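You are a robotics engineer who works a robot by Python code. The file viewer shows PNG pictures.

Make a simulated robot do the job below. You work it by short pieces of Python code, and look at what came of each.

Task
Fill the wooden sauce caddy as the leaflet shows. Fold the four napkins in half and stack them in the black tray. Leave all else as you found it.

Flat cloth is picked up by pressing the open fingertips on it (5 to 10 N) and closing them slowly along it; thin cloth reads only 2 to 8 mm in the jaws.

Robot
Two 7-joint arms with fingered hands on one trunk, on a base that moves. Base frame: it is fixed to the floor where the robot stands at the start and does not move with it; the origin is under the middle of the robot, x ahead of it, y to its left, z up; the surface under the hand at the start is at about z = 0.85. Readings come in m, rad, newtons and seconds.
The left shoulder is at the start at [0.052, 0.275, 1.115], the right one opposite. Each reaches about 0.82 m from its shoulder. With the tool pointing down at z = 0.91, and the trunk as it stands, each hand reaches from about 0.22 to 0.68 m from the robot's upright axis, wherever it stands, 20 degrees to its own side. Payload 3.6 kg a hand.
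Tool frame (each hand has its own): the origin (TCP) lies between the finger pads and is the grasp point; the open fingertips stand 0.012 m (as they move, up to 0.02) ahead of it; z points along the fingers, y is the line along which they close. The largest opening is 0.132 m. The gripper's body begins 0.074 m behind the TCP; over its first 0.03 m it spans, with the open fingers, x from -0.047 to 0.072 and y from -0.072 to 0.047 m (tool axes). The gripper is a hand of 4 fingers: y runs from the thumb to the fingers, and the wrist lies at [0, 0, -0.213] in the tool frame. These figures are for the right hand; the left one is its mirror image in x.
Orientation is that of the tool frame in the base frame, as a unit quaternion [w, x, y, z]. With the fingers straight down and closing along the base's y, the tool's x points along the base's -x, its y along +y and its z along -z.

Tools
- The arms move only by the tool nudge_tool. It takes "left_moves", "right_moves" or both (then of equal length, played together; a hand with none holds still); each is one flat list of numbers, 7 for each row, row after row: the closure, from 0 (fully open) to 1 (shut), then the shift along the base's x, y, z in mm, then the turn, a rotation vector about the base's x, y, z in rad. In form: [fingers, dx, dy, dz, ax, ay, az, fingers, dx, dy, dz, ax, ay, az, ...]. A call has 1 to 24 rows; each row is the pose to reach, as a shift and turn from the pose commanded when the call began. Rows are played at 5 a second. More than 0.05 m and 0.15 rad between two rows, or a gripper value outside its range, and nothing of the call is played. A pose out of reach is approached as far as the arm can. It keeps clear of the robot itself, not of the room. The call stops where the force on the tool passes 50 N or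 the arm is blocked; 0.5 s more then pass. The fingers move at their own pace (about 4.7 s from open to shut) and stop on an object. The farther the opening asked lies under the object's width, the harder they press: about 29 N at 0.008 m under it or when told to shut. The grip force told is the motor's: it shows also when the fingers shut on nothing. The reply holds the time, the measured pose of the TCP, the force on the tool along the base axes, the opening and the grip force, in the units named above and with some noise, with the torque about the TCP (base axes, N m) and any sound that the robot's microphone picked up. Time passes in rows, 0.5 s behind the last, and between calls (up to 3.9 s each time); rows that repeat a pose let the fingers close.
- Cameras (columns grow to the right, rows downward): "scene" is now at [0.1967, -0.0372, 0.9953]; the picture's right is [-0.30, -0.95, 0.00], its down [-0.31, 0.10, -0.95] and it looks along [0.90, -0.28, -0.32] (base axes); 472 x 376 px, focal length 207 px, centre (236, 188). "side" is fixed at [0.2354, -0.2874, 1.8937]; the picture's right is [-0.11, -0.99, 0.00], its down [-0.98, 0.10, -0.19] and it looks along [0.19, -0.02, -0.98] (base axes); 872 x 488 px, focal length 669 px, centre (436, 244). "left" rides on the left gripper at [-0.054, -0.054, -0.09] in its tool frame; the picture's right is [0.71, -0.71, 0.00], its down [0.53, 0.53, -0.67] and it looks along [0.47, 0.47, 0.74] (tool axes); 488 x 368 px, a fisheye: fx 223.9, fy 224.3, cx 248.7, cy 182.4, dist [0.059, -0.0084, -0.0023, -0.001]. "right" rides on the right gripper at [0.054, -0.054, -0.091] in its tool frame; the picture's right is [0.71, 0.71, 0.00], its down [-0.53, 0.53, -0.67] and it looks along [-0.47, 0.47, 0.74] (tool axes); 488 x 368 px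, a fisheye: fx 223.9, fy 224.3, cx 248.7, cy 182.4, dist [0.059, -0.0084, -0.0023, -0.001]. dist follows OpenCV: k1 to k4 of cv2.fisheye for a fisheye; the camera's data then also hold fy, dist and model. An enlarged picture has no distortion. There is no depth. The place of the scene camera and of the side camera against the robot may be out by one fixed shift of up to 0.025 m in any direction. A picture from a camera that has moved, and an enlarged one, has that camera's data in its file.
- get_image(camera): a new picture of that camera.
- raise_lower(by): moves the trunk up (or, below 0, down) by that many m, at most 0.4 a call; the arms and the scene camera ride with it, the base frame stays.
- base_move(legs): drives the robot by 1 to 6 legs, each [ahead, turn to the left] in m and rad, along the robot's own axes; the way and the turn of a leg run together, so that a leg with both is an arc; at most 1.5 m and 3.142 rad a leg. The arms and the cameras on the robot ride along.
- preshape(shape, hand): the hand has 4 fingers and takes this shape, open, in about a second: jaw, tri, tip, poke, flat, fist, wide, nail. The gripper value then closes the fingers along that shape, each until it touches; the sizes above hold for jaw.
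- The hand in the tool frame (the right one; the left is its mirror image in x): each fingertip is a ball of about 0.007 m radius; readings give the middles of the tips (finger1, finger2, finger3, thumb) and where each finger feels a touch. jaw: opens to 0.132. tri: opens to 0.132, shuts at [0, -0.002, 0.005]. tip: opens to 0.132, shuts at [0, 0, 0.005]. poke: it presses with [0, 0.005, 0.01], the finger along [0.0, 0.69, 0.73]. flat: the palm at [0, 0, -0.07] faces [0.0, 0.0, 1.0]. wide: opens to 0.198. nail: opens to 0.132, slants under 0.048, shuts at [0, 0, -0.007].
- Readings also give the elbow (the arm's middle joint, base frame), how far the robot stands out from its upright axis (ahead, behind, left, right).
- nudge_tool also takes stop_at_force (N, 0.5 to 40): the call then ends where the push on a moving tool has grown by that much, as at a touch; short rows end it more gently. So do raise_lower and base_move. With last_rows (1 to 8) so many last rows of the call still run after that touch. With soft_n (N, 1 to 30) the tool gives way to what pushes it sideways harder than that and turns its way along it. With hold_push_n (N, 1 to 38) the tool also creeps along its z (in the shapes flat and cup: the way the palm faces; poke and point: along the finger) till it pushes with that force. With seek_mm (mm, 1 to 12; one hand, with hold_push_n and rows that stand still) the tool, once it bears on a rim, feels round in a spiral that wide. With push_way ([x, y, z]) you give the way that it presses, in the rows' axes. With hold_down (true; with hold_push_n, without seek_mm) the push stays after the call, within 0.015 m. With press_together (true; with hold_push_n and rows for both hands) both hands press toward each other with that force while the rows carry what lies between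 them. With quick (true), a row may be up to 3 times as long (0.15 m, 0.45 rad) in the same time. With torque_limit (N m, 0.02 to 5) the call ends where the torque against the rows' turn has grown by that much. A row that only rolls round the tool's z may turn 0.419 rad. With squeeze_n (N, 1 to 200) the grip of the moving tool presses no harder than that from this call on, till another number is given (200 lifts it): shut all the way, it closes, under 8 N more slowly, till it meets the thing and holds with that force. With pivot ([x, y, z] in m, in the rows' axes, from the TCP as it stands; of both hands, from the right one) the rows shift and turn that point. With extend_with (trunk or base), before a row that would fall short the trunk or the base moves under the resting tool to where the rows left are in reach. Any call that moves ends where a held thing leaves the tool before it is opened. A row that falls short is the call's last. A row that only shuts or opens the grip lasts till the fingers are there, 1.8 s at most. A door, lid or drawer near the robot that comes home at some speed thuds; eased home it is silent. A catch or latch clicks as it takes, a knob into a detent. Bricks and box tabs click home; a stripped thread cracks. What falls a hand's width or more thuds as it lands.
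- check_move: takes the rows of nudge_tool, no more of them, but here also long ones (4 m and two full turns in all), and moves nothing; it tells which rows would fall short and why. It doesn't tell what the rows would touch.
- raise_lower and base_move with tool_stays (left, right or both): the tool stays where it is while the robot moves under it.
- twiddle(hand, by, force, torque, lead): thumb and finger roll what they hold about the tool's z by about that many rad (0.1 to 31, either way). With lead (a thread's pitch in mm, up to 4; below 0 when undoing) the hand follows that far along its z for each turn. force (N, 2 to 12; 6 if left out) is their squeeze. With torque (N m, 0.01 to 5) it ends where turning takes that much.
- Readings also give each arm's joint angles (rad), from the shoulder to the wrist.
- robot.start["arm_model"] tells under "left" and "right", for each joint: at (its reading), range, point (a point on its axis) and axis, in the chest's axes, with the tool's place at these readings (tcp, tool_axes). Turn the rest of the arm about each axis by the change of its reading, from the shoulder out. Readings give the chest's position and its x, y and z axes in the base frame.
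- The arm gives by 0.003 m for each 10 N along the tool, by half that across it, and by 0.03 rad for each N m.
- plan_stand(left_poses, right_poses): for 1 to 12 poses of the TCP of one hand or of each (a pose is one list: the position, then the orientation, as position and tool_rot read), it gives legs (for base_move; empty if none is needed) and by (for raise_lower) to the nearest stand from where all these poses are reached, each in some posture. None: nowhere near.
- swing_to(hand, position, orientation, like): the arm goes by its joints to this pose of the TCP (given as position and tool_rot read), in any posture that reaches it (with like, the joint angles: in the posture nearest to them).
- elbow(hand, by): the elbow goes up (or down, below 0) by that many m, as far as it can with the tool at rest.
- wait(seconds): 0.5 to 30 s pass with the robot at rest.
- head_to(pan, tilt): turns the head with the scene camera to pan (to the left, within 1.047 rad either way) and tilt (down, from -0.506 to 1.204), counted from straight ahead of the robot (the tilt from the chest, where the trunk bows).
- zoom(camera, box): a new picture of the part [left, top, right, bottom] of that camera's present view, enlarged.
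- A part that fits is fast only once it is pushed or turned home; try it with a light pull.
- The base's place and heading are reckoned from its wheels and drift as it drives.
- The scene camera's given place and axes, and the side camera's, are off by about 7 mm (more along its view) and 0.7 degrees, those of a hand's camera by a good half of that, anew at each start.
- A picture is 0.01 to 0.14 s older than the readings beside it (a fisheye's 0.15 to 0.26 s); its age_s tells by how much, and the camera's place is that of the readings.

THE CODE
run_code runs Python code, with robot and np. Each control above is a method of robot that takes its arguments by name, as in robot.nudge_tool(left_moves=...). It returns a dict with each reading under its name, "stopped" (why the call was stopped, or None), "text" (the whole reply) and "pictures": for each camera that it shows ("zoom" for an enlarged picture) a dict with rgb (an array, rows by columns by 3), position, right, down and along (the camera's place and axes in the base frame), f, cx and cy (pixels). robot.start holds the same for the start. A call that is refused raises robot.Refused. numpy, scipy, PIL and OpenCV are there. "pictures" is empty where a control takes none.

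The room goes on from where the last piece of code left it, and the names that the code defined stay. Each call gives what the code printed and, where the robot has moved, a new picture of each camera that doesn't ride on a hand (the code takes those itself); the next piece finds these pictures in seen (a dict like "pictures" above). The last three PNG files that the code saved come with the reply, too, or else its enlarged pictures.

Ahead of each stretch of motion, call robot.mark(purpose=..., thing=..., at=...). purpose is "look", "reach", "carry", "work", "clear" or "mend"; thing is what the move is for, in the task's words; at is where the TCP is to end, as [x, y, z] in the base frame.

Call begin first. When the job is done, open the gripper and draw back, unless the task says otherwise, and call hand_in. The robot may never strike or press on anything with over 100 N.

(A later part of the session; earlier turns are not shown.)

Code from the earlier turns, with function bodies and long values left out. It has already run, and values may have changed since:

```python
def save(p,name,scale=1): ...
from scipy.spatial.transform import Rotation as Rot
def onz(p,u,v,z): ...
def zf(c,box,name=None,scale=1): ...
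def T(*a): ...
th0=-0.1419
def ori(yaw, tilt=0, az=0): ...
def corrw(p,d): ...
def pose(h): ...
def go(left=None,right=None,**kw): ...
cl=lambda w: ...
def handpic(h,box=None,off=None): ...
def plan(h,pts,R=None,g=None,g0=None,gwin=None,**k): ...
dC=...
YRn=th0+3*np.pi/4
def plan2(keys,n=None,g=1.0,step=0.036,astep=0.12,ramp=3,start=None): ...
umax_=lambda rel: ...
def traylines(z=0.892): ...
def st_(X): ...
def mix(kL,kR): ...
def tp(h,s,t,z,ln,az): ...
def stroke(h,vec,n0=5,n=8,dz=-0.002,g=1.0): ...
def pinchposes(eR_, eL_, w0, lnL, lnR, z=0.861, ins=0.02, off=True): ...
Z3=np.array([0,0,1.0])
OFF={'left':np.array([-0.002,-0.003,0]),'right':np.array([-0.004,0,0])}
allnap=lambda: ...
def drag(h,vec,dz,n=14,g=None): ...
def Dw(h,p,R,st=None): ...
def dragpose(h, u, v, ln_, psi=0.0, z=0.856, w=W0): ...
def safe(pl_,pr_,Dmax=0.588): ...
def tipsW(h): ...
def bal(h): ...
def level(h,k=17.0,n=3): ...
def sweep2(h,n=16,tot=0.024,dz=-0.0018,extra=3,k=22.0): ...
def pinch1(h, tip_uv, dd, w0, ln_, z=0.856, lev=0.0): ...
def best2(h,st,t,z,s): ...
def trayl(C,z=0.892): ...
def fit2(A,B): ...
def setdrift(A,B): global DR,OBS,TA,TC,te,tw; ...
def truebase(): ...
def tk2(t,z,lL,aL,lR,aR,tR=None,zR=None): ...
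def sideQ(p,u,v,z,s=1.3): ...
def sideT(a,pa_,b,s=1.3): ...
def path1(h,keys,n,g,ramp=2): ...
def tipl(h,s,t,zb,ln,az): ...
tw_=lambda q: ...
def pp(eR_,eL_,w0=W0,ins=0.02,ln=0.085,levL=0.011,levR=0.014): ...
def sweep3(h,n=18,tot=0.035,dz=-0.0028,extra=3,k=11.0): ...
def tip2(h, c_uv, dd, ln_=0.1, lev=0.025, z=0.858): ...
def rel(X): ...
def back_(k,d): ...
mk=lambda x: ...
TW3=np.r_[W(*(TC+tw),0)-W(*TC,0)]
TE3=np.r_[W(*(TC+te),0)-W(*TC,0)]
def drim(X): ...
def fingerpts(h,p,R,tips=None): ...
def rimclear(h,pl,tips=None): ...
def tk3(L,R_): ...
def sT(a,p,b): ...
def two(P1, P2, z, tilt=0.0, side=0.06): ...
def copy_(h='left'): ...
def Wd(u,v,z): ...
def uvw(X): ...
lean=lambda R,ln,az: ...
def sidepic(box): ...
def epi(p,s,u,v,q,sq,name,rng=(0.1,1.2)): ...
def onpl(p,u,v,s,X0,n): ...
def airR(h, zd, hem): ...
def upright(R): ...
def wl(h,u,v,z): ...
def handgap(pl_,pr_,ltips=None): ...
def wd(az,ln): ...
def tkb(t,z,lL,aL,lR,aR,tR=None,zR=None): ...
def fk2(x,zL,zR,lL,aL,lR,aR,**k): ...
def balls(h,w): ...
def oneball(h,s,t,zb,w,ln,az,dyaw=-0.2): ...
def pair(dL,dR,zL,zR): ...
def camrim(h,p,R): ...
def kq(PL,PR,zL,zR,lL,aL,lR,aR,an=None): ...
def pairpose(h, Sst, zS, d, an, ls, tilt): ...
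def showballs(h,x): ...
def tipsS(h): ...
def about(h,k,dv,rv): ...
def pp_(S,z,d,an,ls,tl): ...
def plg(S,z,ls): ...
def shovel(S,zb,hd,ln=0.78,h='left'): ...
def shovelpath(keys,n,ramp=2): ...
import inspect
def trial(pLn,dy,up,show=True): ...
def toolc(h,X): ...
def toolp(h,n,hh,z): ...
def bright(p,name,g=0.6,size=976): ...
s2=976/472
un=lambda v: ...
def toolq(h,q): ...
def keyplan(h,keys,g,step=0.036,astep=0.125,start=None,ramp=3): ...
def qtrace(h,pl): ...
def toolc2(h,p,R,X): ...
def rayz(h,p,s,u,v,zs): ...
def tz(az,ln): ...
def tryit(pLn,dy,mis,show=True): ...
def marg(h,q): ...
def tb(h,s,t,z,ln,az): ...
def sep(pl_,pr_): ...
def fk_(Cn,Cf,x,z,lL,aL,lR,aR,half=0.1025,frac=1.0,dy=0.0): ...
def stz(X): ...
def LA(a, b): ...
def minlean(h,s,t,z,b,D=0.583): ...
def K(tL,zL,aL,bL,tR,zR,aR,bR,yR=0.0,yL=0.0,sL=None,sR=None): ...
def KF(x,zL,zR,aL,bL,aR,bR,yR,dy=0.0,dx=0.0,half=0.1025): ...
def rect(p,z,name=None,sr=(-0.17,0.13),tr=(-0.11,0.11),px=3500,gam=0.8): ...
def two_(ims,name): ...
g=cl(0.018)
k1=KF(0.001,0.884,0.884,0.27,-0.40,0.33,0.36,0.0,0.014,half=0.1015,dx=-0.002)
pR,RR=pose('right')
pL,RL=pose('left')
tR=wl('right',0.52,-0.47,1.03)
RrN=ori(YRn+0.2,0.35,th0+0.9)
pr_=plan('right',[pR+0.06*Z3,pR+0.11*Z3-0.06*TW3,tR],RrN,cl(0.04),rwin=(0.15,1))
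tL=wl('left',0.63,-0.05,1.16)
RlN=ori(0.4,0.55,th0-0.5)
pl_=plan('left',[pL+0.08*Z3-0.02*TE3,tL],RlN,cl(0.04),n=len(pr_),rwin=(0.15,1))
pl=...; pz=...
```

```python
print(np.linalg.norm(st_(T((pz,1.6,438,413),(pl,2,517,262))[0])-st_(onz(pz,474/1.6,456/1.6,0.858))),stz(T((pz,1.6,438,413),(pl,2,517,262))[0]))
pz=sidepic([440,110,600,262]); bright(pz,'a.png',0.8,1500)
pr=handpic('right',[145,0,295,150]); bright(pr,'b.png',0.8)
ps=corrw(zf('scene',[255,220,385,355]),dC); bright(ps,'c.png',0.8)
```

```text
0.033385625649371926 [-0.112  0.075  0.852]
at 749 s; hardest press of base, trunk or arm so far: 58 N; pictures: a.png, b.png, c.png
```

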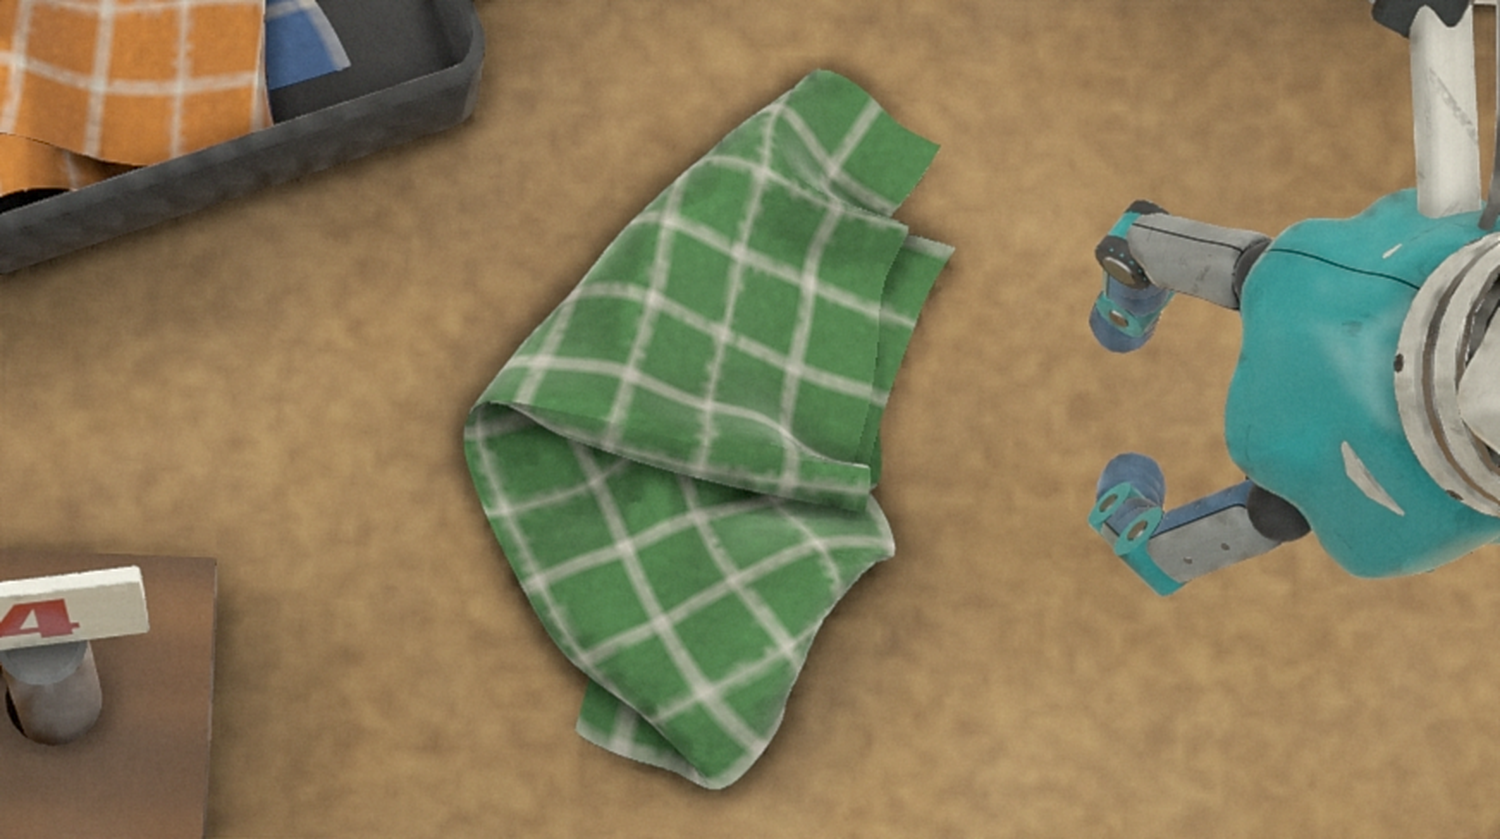

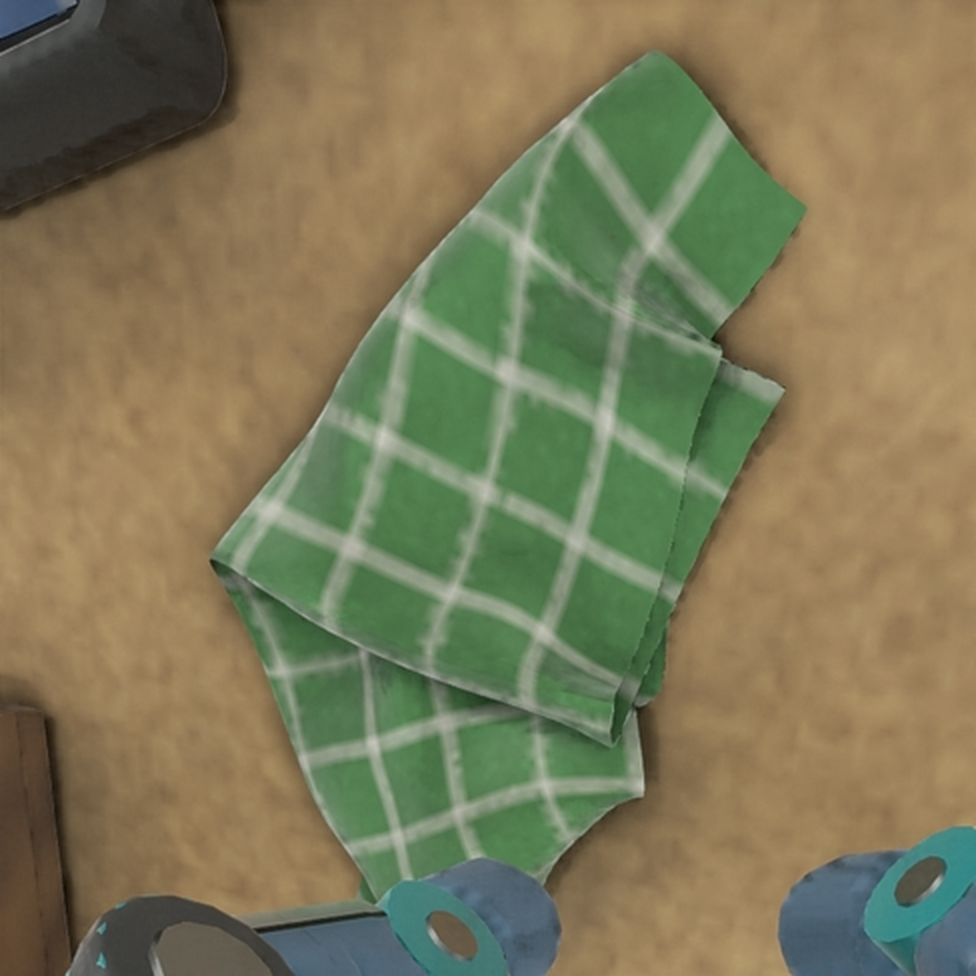

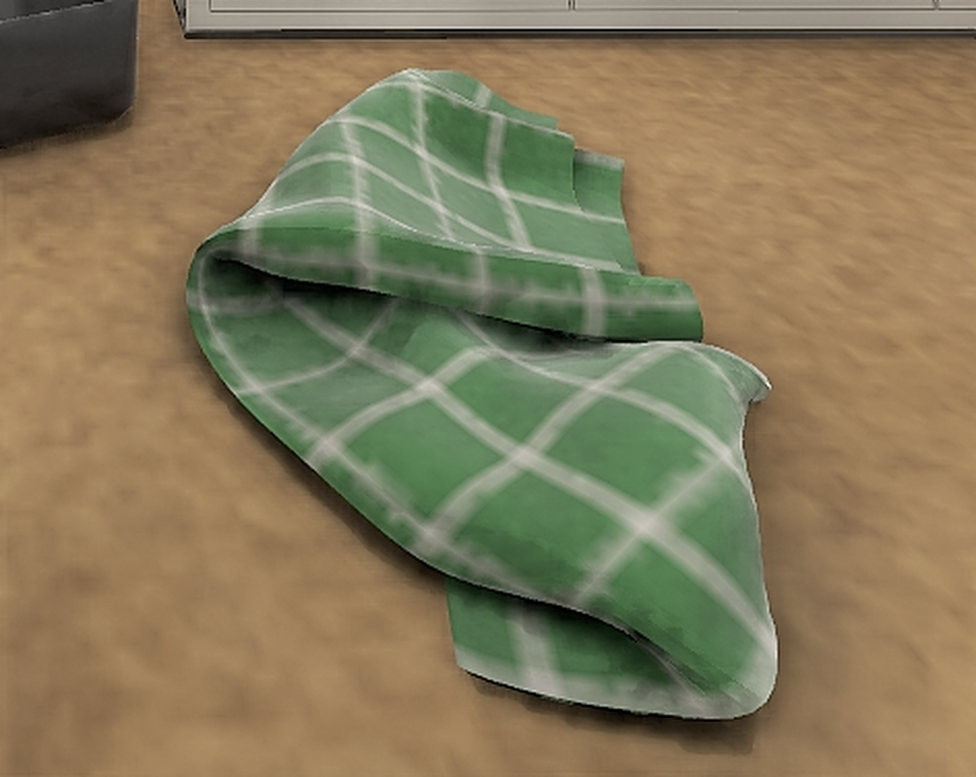

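```python
s3=1500/872; G={}
for k,a,b,c in(('pleat',(836,205),(626,312),(498,116)),('pleatL',(768,172),(526,245),(418,82)),('pleatR',(908,228),(722,350),(574,136)),('x1',(833,165),(652,245),None),('P1',(940,146),(806,208),(557,120)),('P2',(956,248),(785,388),(626,160)),('x2',(812,286),(605,415),(497,190)),('fold',(820,70),(655,51),None)):
    ar=[(pz,s3,*a),(pr,2,*b)]+([(ps,s2,*c)] if c else [])
    X,e=T(*ar); G[k]=X; print(k,X.round(3),e,uvw(X),T((pz,s3,*a),(pr,2,*b))[0].round(3))
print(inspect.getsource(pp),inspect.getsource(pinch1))
```

```text
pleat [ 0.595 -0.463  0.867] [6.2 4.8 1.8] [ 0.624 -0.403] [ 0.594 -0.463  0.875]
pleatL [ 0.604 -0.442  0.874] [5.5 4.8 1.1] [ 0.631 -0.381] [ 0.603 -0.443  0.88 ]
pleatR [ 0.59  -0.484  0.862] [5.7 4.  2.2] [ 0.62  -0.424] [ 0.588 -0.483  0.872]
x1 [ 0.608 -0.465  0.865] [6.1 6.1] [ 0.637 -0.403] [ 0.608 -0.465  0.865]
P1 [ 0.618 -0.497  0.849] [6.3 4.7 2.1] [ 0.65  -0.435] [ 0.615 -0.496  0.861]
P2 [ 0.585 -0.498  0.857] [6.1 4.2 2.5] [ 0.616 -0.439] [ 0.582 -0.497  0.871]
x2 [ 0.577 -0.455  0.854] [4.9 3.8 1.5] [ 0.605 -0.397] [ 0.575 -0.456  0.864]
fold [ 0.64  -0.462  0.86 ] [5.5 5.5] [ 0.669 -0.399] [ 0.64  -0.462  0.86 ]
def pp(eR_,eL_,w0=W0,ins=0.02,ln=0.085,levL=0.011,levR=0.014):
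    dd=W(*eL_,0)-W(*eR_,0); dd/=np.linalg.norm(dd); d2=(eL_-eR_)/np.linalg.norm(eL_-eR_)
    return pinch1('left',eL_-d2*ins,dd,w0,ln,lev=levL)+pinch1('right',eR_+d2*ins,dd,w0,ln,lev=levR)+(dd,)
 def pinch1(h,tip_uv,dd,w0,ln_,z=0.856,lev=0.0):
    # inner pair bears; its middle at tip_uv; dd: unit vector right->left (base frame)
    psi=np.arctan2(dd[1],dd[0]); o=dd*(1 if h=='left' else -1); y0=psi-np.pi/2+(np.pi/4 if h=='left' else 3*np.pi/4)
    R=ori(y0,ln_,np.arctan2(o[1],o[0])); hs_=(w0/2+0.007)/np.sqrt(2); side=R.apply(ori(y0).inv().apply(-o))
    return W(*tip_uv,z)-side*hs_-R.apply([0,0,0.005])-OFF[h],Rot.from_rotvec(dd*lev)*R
at 749 s; hardest press of base, trunk or arm so far: 58 N; pictures: none, as the robot has not moved
```

```python
pg=np.array([0.604,-0.470,0.872])-OFF['right']; Rg=ori(1.75)
pr_=plan('right',[pg+[-0.01,-0.005,0.075],pg],Rg,cl(0.045),rwin=(0,0.7)); print(len(pr_),qtrace('right',pr_)[-1].round(2),(pg+Rg.apply([.062,-.062,-.1])).round(3))
if safe(None,pr_):
    robot.mark(purpose='reach',thing='green napkin',at=list(pg))
    go(None,pr_)
    r=go(None,[(g_,pg,Rg) for g_ in(cl(0.045),cl(0.045),cl(0.045),0.72,0.78,0.84,0.9,0.96,1,1,1,1)],hold_push_n=5,squeeze_n=25)
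    pr=handpic('right'); save(pr,'a.png',2); print(r['right_fingertips'])
```

```text
11 [ 1.44  0.53 -1.48  1.21 -1.56  1.32  0.56  0.    0.  ] [ 0.68  -0.52   0.972]
right Dmax 0.528 q2min 0.53 clear [0.197 0.184 0.286 0.204] g 0.66 0.66
every row is in reach
right t 751.5 pos [0.6086, -0.4693, 0.8716] zdir [-0.003 -0.    -1.   ] yaw 1.749 F [-0.4, 0.2, 0.0] w 0.0429 grip 0.1 q [1.433, 0.527, -1.464, 1.21, -1.569, 1.333, 0.564]
right joints allow a turn about the tool's z of: [2.443, -3.491]
hardest press of base, trunk or arm so far: 58 N
stops so far: 2
right t 756.0 pos [0.6079, -0.4698, 0.8552] zdir [ 0.001  0.002 -1.   ] yaw 1.749 F [0.5, -0.2, 5.3] w 0.0163 grip 24.9 q [1.408, 0.513, -1.475, 1.194, -1.587, 1.307, 0.557]
right joints allow a turn about the tool's z of: [2.443, -3.491]
hardest press of base, trunk or arm so far: 58 N
stops so far: 2
[[0.0045, -0.0001, 0.0002], [-0.0004, 0.0051, 0.0007], [-0.0039, -0.0003, -0.0001], [-0.0006, -0.0064, 0.0003]]
at 756 s; hardest press of base, trunk or arm so far: 58 N; pictures: scene, side, a.png
```

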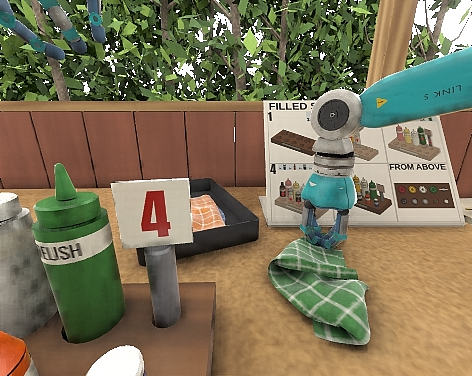

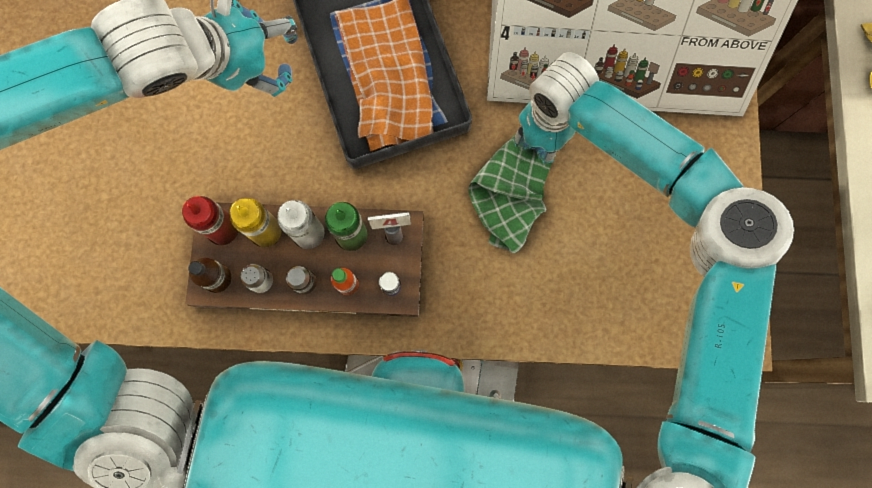

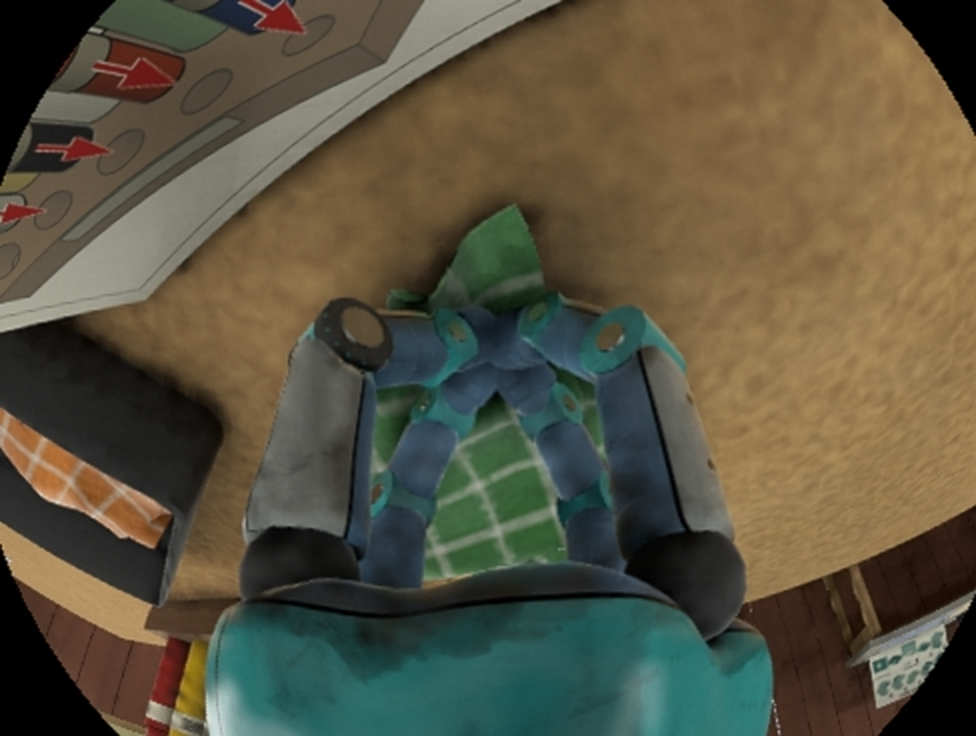

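```python
p,R=pose('right'); robot.mark(purpose='carry',thing='green napkin',at=[0.6,-0.40,1.26])
go(None,plan('right',[p+[-0.008,0,0.06]],R,1.0,n=6))
pr=handpic('right'); save(pr,'a.png',2); ps=corrw(zf('scene',[255,190,385,355]),dC); bright(ps,'c.png',0.8)
```

```text
right t 756.9 pos [0.6045, -0.4696, 0.8798] zdir [-0.002  0.001 -1.   ] yaw 1.749 F [-0.2, 0.1, -0.1] w 0.0083 grip 0.1 q [1.442, 0.55, -1.459, 1.251, -1.566, 1.342, 0.581]
STOPPED stopped in row 3 (right hand): the held thing left the tool; the commanded pose is now the measured one
right joints allow a turn about the tool's z of: [2.443, -3.491]
hardest press of base, trunk or arm so far: 58 N
stops so far: 2
stopped in row 3 (right hand): the held thing left the tool; the commanded pose is now the measured one
at 757 s; hardest press of base, trunk or arm so far: 58 N; pictures: scene, side, a.png, c.png
```

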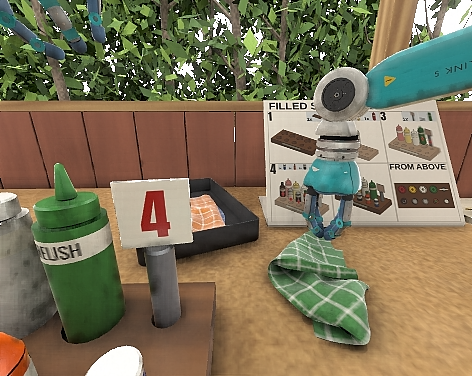

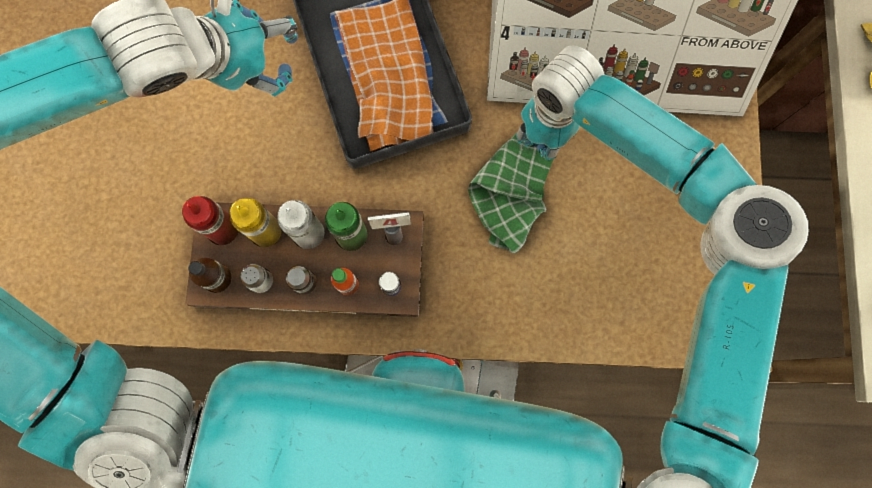

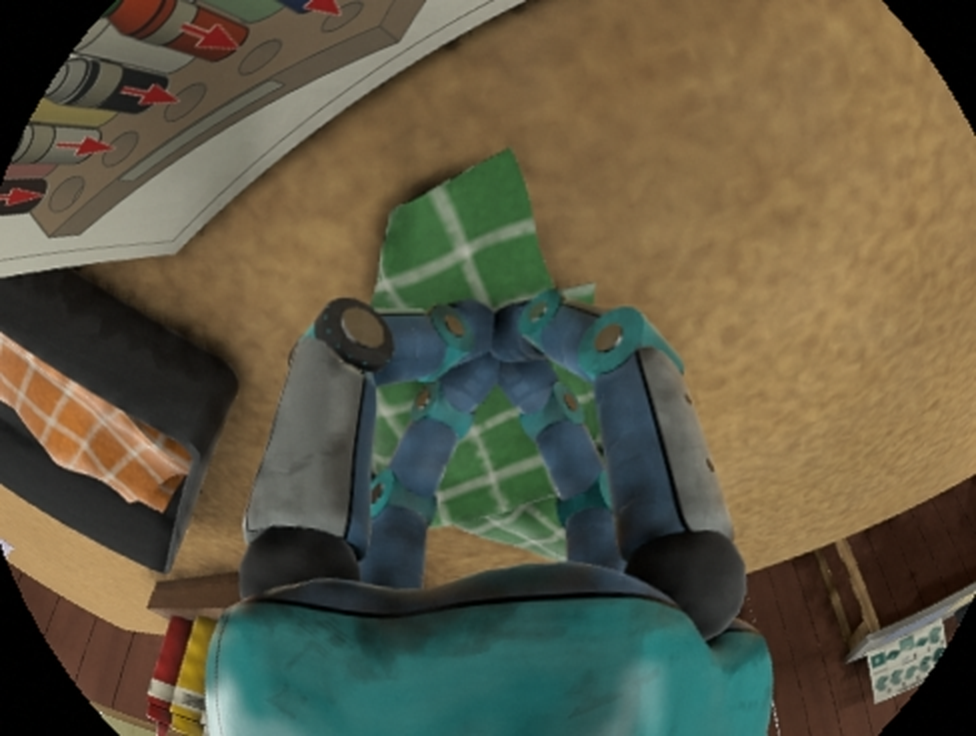

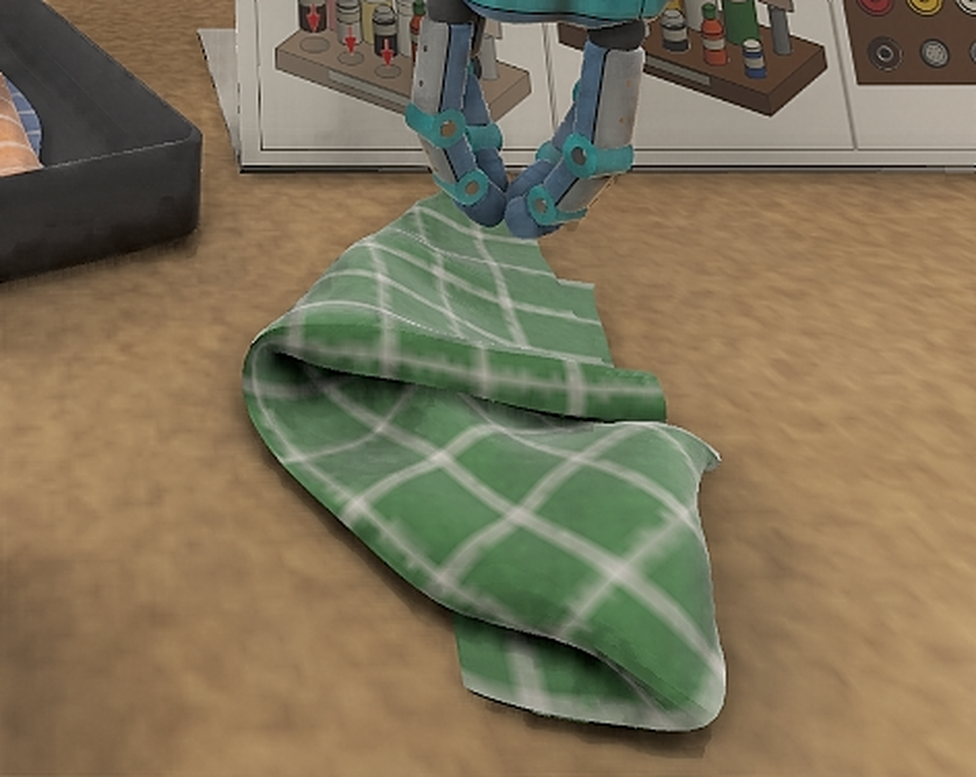

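```python
pz=sidepic([440,110,600,262]); bright(pz,'a.png',0.8,1500)
for k,a,c in(('x',(705,693),(620,575)),('loop',(755,748),(718,665)),('x2',(793,658),(684,513)),('x3',(662,622),(518,518)),('edge',(588,660),(445,580)),('edge2',(655,722),(563,635)),('P3',(576,732),(464,686)),('roll',(790,482),(575,385)),('rollL',(612,440),(385,352)),('top',(632,372),(378,308)),('x4',(820,545),(635,432))):
    X,e=T((pz,s3,*a),(ps,s2,*c)); G[k]=X; print(k,X.round(3),e)
```

```text
x [ 0.46  -0.419  0.862] [2.8 2.8]
loop [ 0.445 -0.433  0.852] [3.4 3.4]
x2 [ 0.469 -0.442  0.867] [1.4 1.4]
x3 [ 0.483 -0.409  0.856] [2. 2.]
edge [ 0.476 -0.387  0.846] [1.2 1.2]
edge2 [ 0.456 -0.405  0.85 ] [1.8 1.8]
P3 [ 0.457 -0.384  0.836] [1.5 1.5]
roll [ 0.521 -0.446  0.863] [2. 2.]
rollL [ 0.535 -0.395  0.867] [0.5 0.5]
top [ 0.554 -0.402  0.868] [0. 0.]
x4 [ 0.502 -0.454  0.861] [1.7 1.7]
at 757 s; hardest press of base, trunk or arm so far: 58 N; pictures: a.png
```

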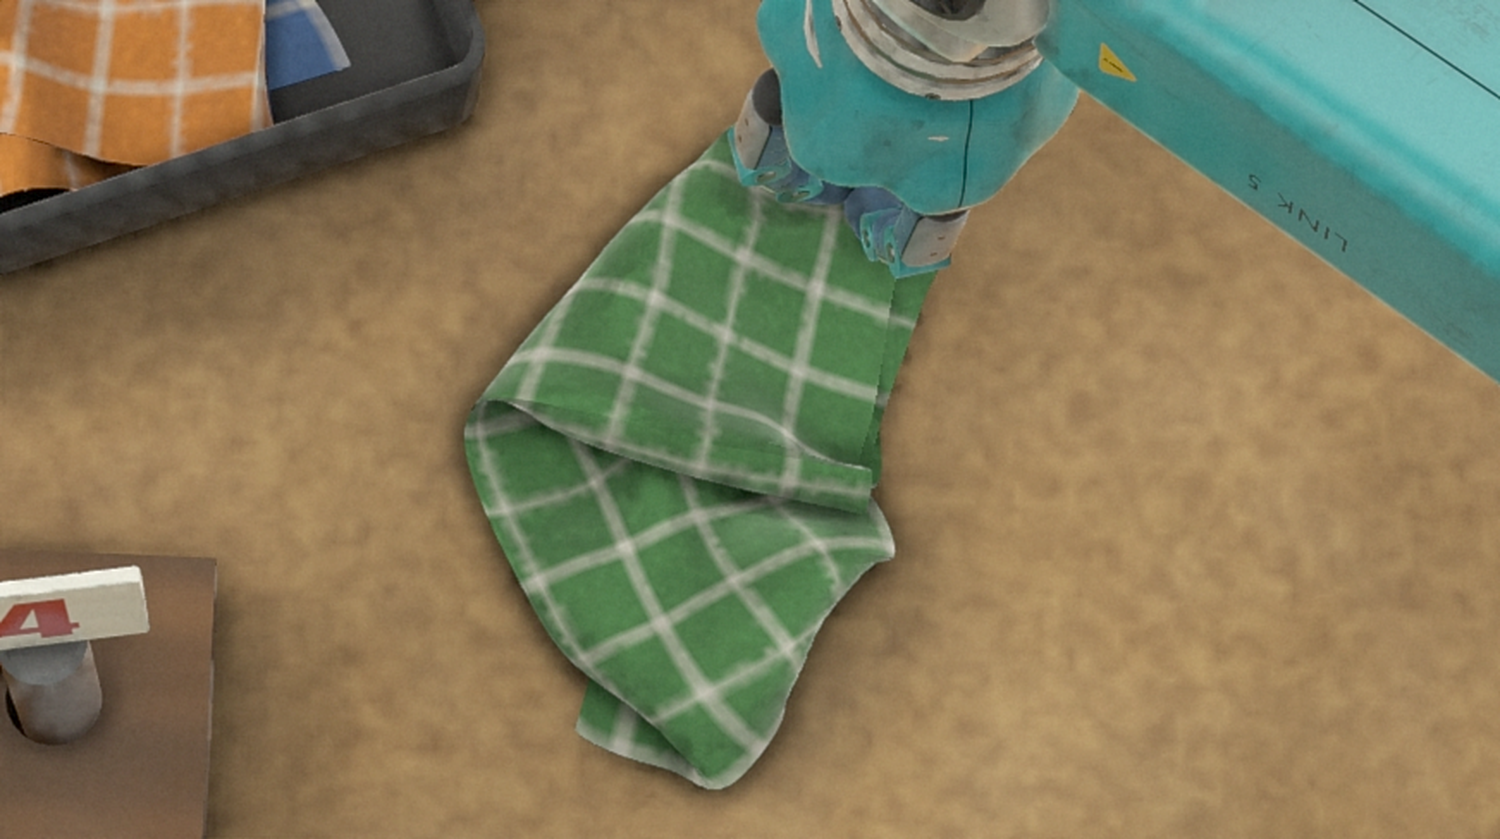

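```python
o1=onz(pz,760/s3,757/s3,0.866); o2=onz(pz,820/s3,625/s3,0.866); rd=un(o2-o1); nin=np.cross(Z3,rd); print(o1.round(3),o2.round(3),rd,nin)
cen=o1+rd*0.012+nin*0.014; cen[2]=0.905
Rg=airR('right',-Z3,rd); Rg2=airR('right',-Z3,nin); print(Rg2.as_rotvec(),(Rg2*pose('right')[1].inv()).as_rotvec().round(2))
Rg=Rg2; p,R=pose('right'); pg=cen-OFF['right']
pr_=plan('right',[p+[-0.02,0,0.05],pg+[0.01,0,0.03],pg],Rg,cl(0.058)); print(len(pr_),qtrace('right',pr_)[-1].round(2))
if safe(None,pr_):
    robot.mark(purpose='mend',thing='green napkin (pinch missed)',at=list(pg))
    go(None,pr_)
    pr=handpic('right'); save(pr,'a.png',2); ps=corrw(zf('scene',[255,190,405,370]),dC); bright(ps,'c.png',0.8)
```

```text
[ 0.443 -0.431  0.866] [ 0.479 -0.45   0.866] [ 0.8864 -0.4629  0.    ] [ 0.4629  0.8864 -0.    ]
[ 2.5324 -1.8592 -0.    ] [-0.   -0.    0.13]
8 [ 1.46  0.72 -1.48  1.94 -1.65  1.35  0.99  0.    0.  ]
right Dmax 0.518 q2min 0.56 clear [0.106 0.098 0.186 0.131] g 0.56 0.56
every row is in reach
right t 759.1 pos [0.463, -0.4238, 0.905] zdir [ 0.004  0.002 -1.   ] yaw 1.875 F [-0.3, 0.1, 0.0] w 0.0576 grip 0.1 q [1.459, 0.724, -1.466, 1.948, -1.653, 1.36, 0.995]
right joints allow a turn about the tool's z of: [1.92, -4.014]
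hardest press of base, trunk or arm so far: 58 N
stops so far: 2
at 759 s; hardest press of base, trunk or arm so far: 58 N; pictures: scene, side, a.png, c.png
```

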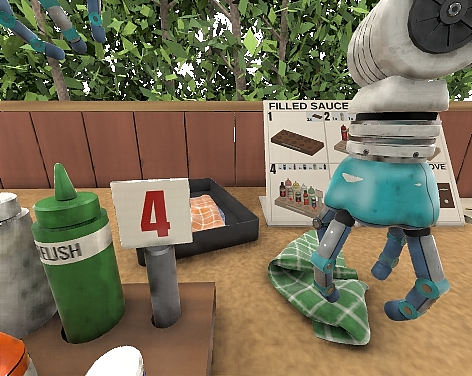

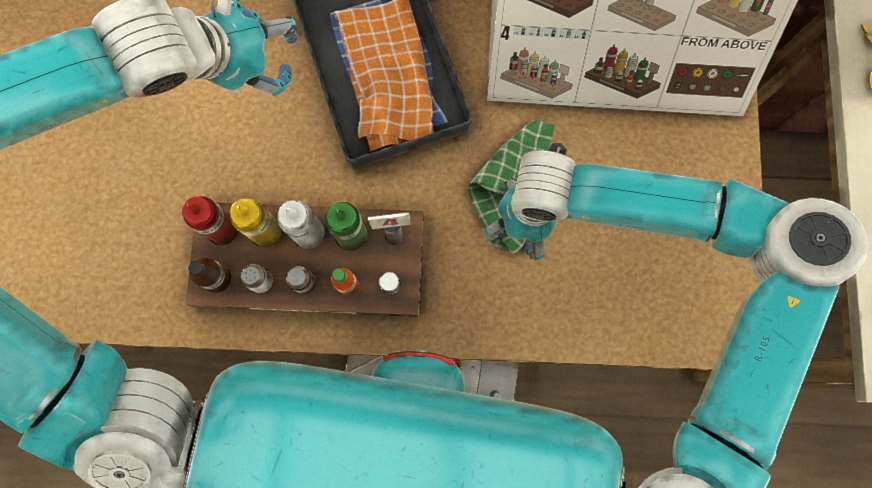

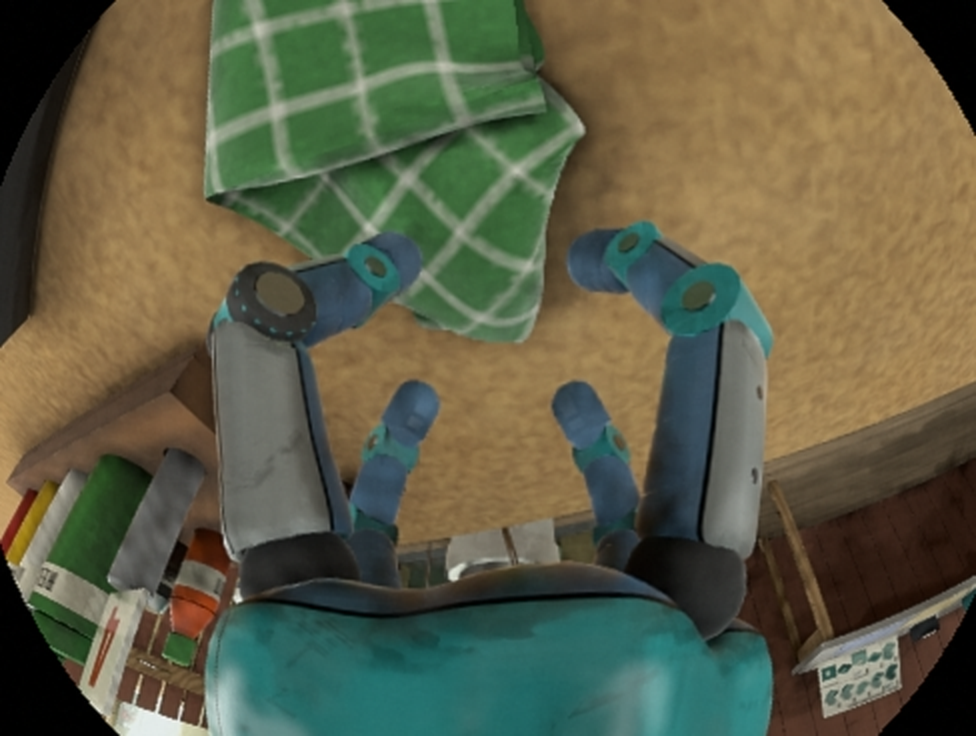

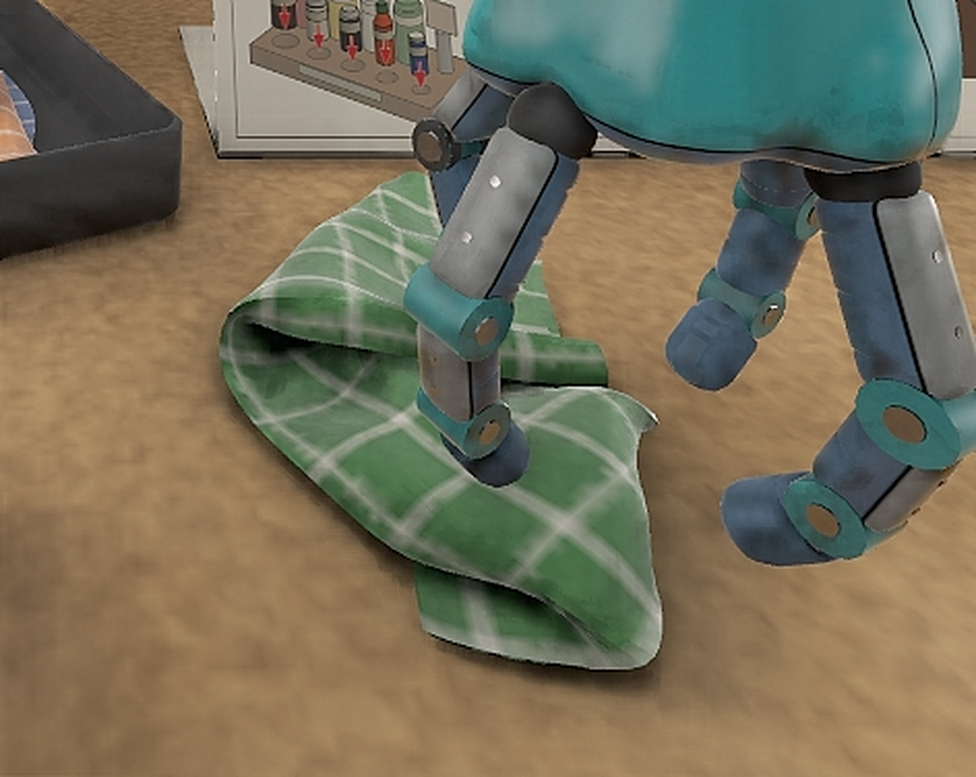

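```python
for k,a,b in(('x',(705,693),(457,305)),('x2',(793,658),(522,272)),('x3',(662,622),(425,277)),('x5',(735,580),(458,235)),('tip',(720,788),(522,341))):
    X,e=T((pz,s3,*a),(pr,2,*b)); print(k,X.round(3),e,toolc('right',X))
for b in((535,320),(545,270),(545,225)): print(rayz('right',pr,2,*b,(0.03,0.04)))
```

```text
x [ 0.461 -0.413  0.875] [3.4 3.4] [-0.003 -0.011  0.03 ]
x2 [ 0.468 -0.437  0.882] [2.1 2.1] [0.014 0.008 0.023]
x3 [ 0.479 -0.406  0.876] [1.6 1.6] [ 0.009 -0.025  0.029]
x5 [ 0.488 -0.425  0.884] [0.8 0.8] [ 0.027 -0.012  0.021]
tip [ 0.434 -0.419  0.867] [0.3 0.3] [-0.024  0.008  0.038]
[array([-0.009,  0.011,  0.03 ]), array([-0.016,  0.012,  0.04 ])]
[array([0.01 , 0.014, 0.03 ]), array([0.004, 0.015, 0.04 ])]
[array([0.025, 0.013, 0.03 ]), array([0.021, 0.014, 0.04 ])]
at 759 s; hardest press of base, trunk or arm so far: 58 N; pictures: none, as the robot has not moved
```

```python
c0=toolp('right',0.007,0.001,0); R=pose('right')[1]; P=lambda z: np.r_[c0[:2],z]
go(None,[(cl(0.058),P(0.895),R),(cl(0.056),P(0.882),R),(cl(0.05),P(0.872),R),(cl(0.042),P(0.867),R),(cl(0.032),P(0.866),R),(cl(0.02),P(0.866),R),(1,P(0.866),R),(1,P(0.867),R),(1,P(0.868),R),(1,P(0.868),R),(1,P(0.868),R)],squeeze_n=25)
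pr=handpic('right'); save(pr,'a.png',2); ps=corrw(zf('scene',[255,190,405,370]),dC); bright(ps,'c.png',0.8)
```

```text
right t 762.0 pos [0.4689, -0.4277, 0.8686] zdir [ 0.004  0.002 -1.   ] yaw 1.876 F [-0.4, 0.0, 1.7] w 0.0213 grip 25.3 q [1.398, 0.695, -1.506, 1.892, -1.724, 1.316, 0.967]
right joints allow a turn about the tool's z of: [2.094, -3.84]
hardest press of base, trunk or arm so far: 58 N
stops so far: 2
at 762 s; hardest press of base, trunk or arm so far: 58 N; pictures: scene, side, a.png, c.png
```

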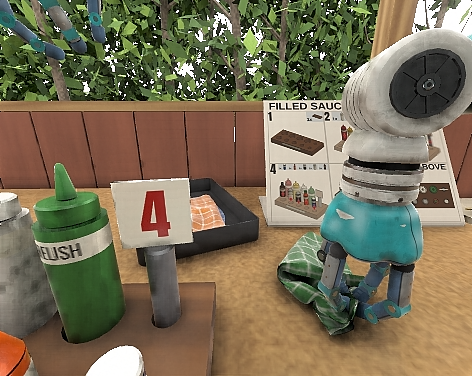

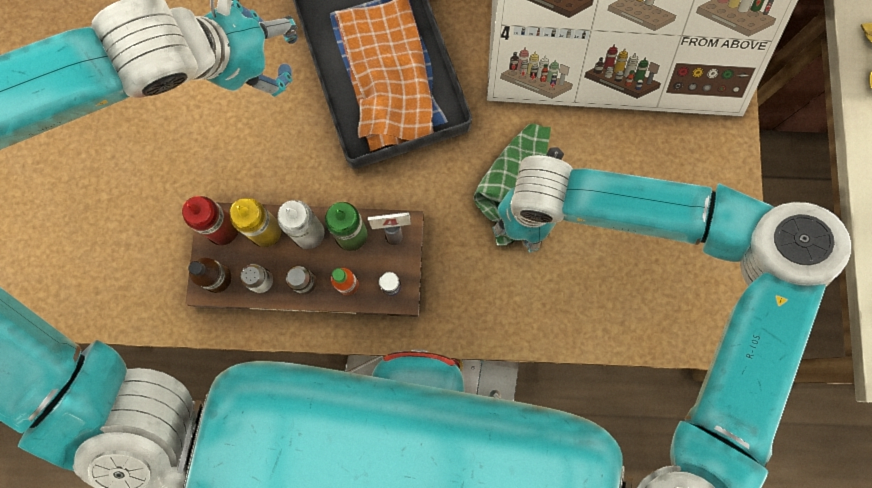

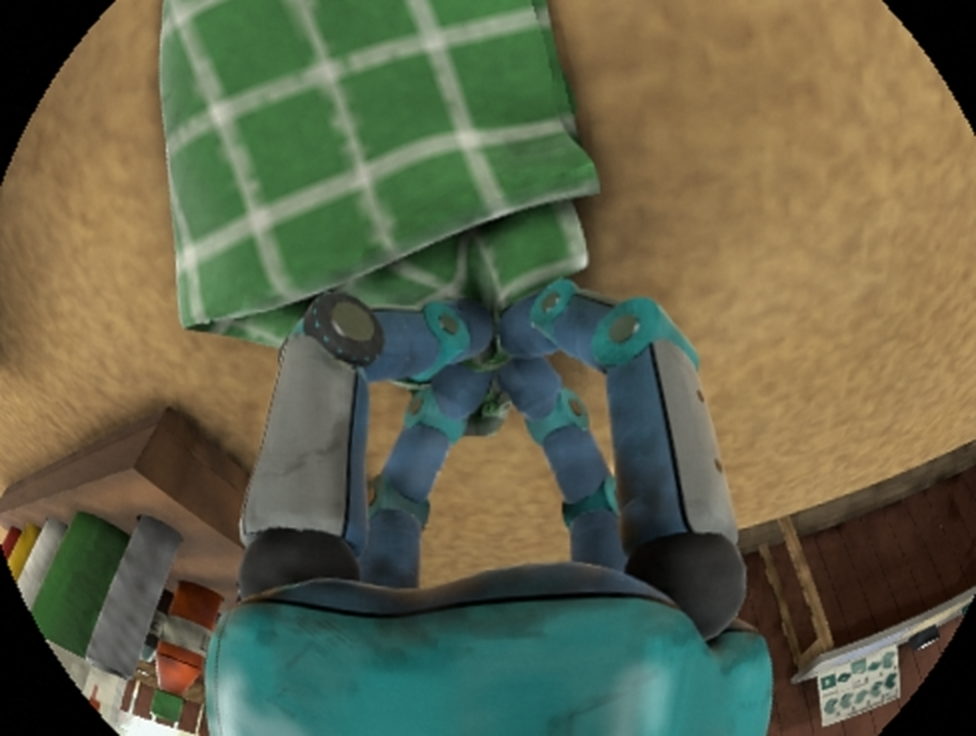

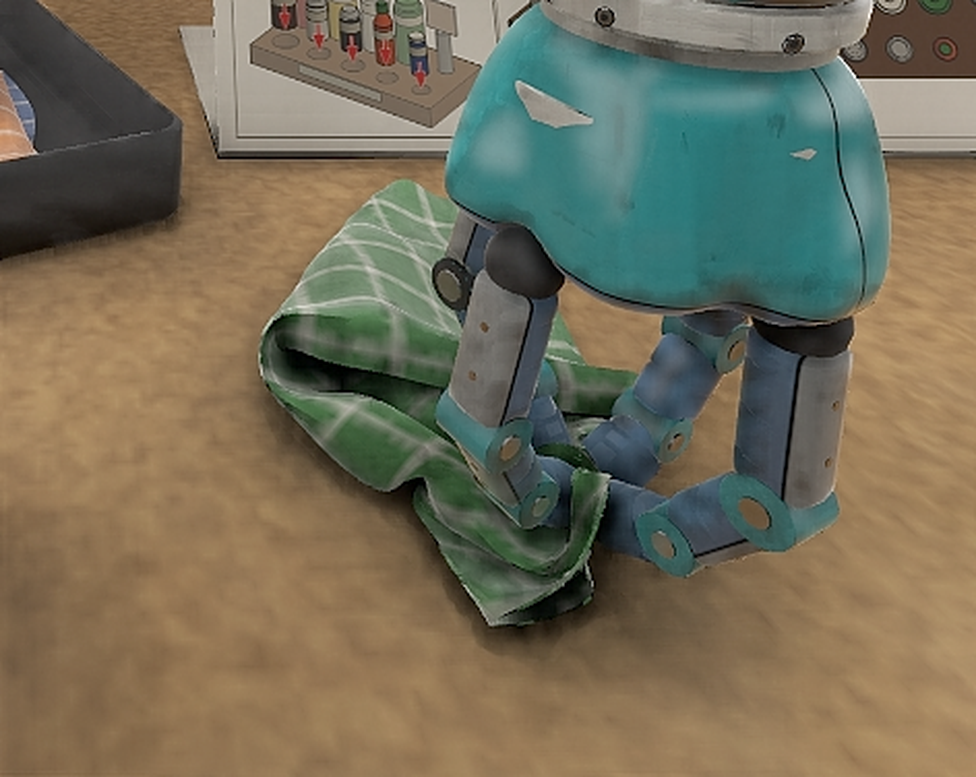

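```python
p,R=pose('right'); tR=np.array([0.595,-0.41,1.29]); Rr=Rot.from_rotvec(np.array([np.sin(0.25),-np.cos(0.25),0])*0.25)*R
pr_=plan('right',[p+[0.005,0,0.06],[0.54,-0.44,1.12],tR],Rr,1.0,step=0.03); print(len(pr_),qtrace('right',pr_)[-1].round(2))
if safe(None,pr_):
    robot.mark(purpose='carry',thing='green napkin',at=list(tR))
    go(None,pr_+[pr_[-1]]*2)
    pl=handpic('left'); save(pl,'a.png',2)
    pr=handpic('right'); save(pr,'b.png',2)
    ps=corrw(zf('scene',[200,0,430,200]),dC); bright(ps,'c.png',0.8)
```

```text
18 [ 2.08  0.6  -1.17  1.05 -1.31  1.79  0.46  0.    0.  ]
right Dmax 0.55 q2min 0.6 clear [0.111 0.102 0.191 0.121] g 1.0 1.0
every row is in reach
right t 766.1 pos [0.5952, -0.4105, 1.2898] zdir [ 0.243  0.06  -0.968] yaw 1.875 F [-0.4, 0.1, -0.4] w 0.0195 grip 24.7 q [2.072, 0.602, -1.155, 1.058, -1.325, 1.798, 0.468]
right joints allow a turn about the tool's z of: [2.618, -3.491]
hardest press of base, trunk or arm so far: 58 N
stops so far: 2
at 766 s; hardest press of base, trunk or arm so far: 58 N; pictures: scene, side, a.png, b.png, c.png
```

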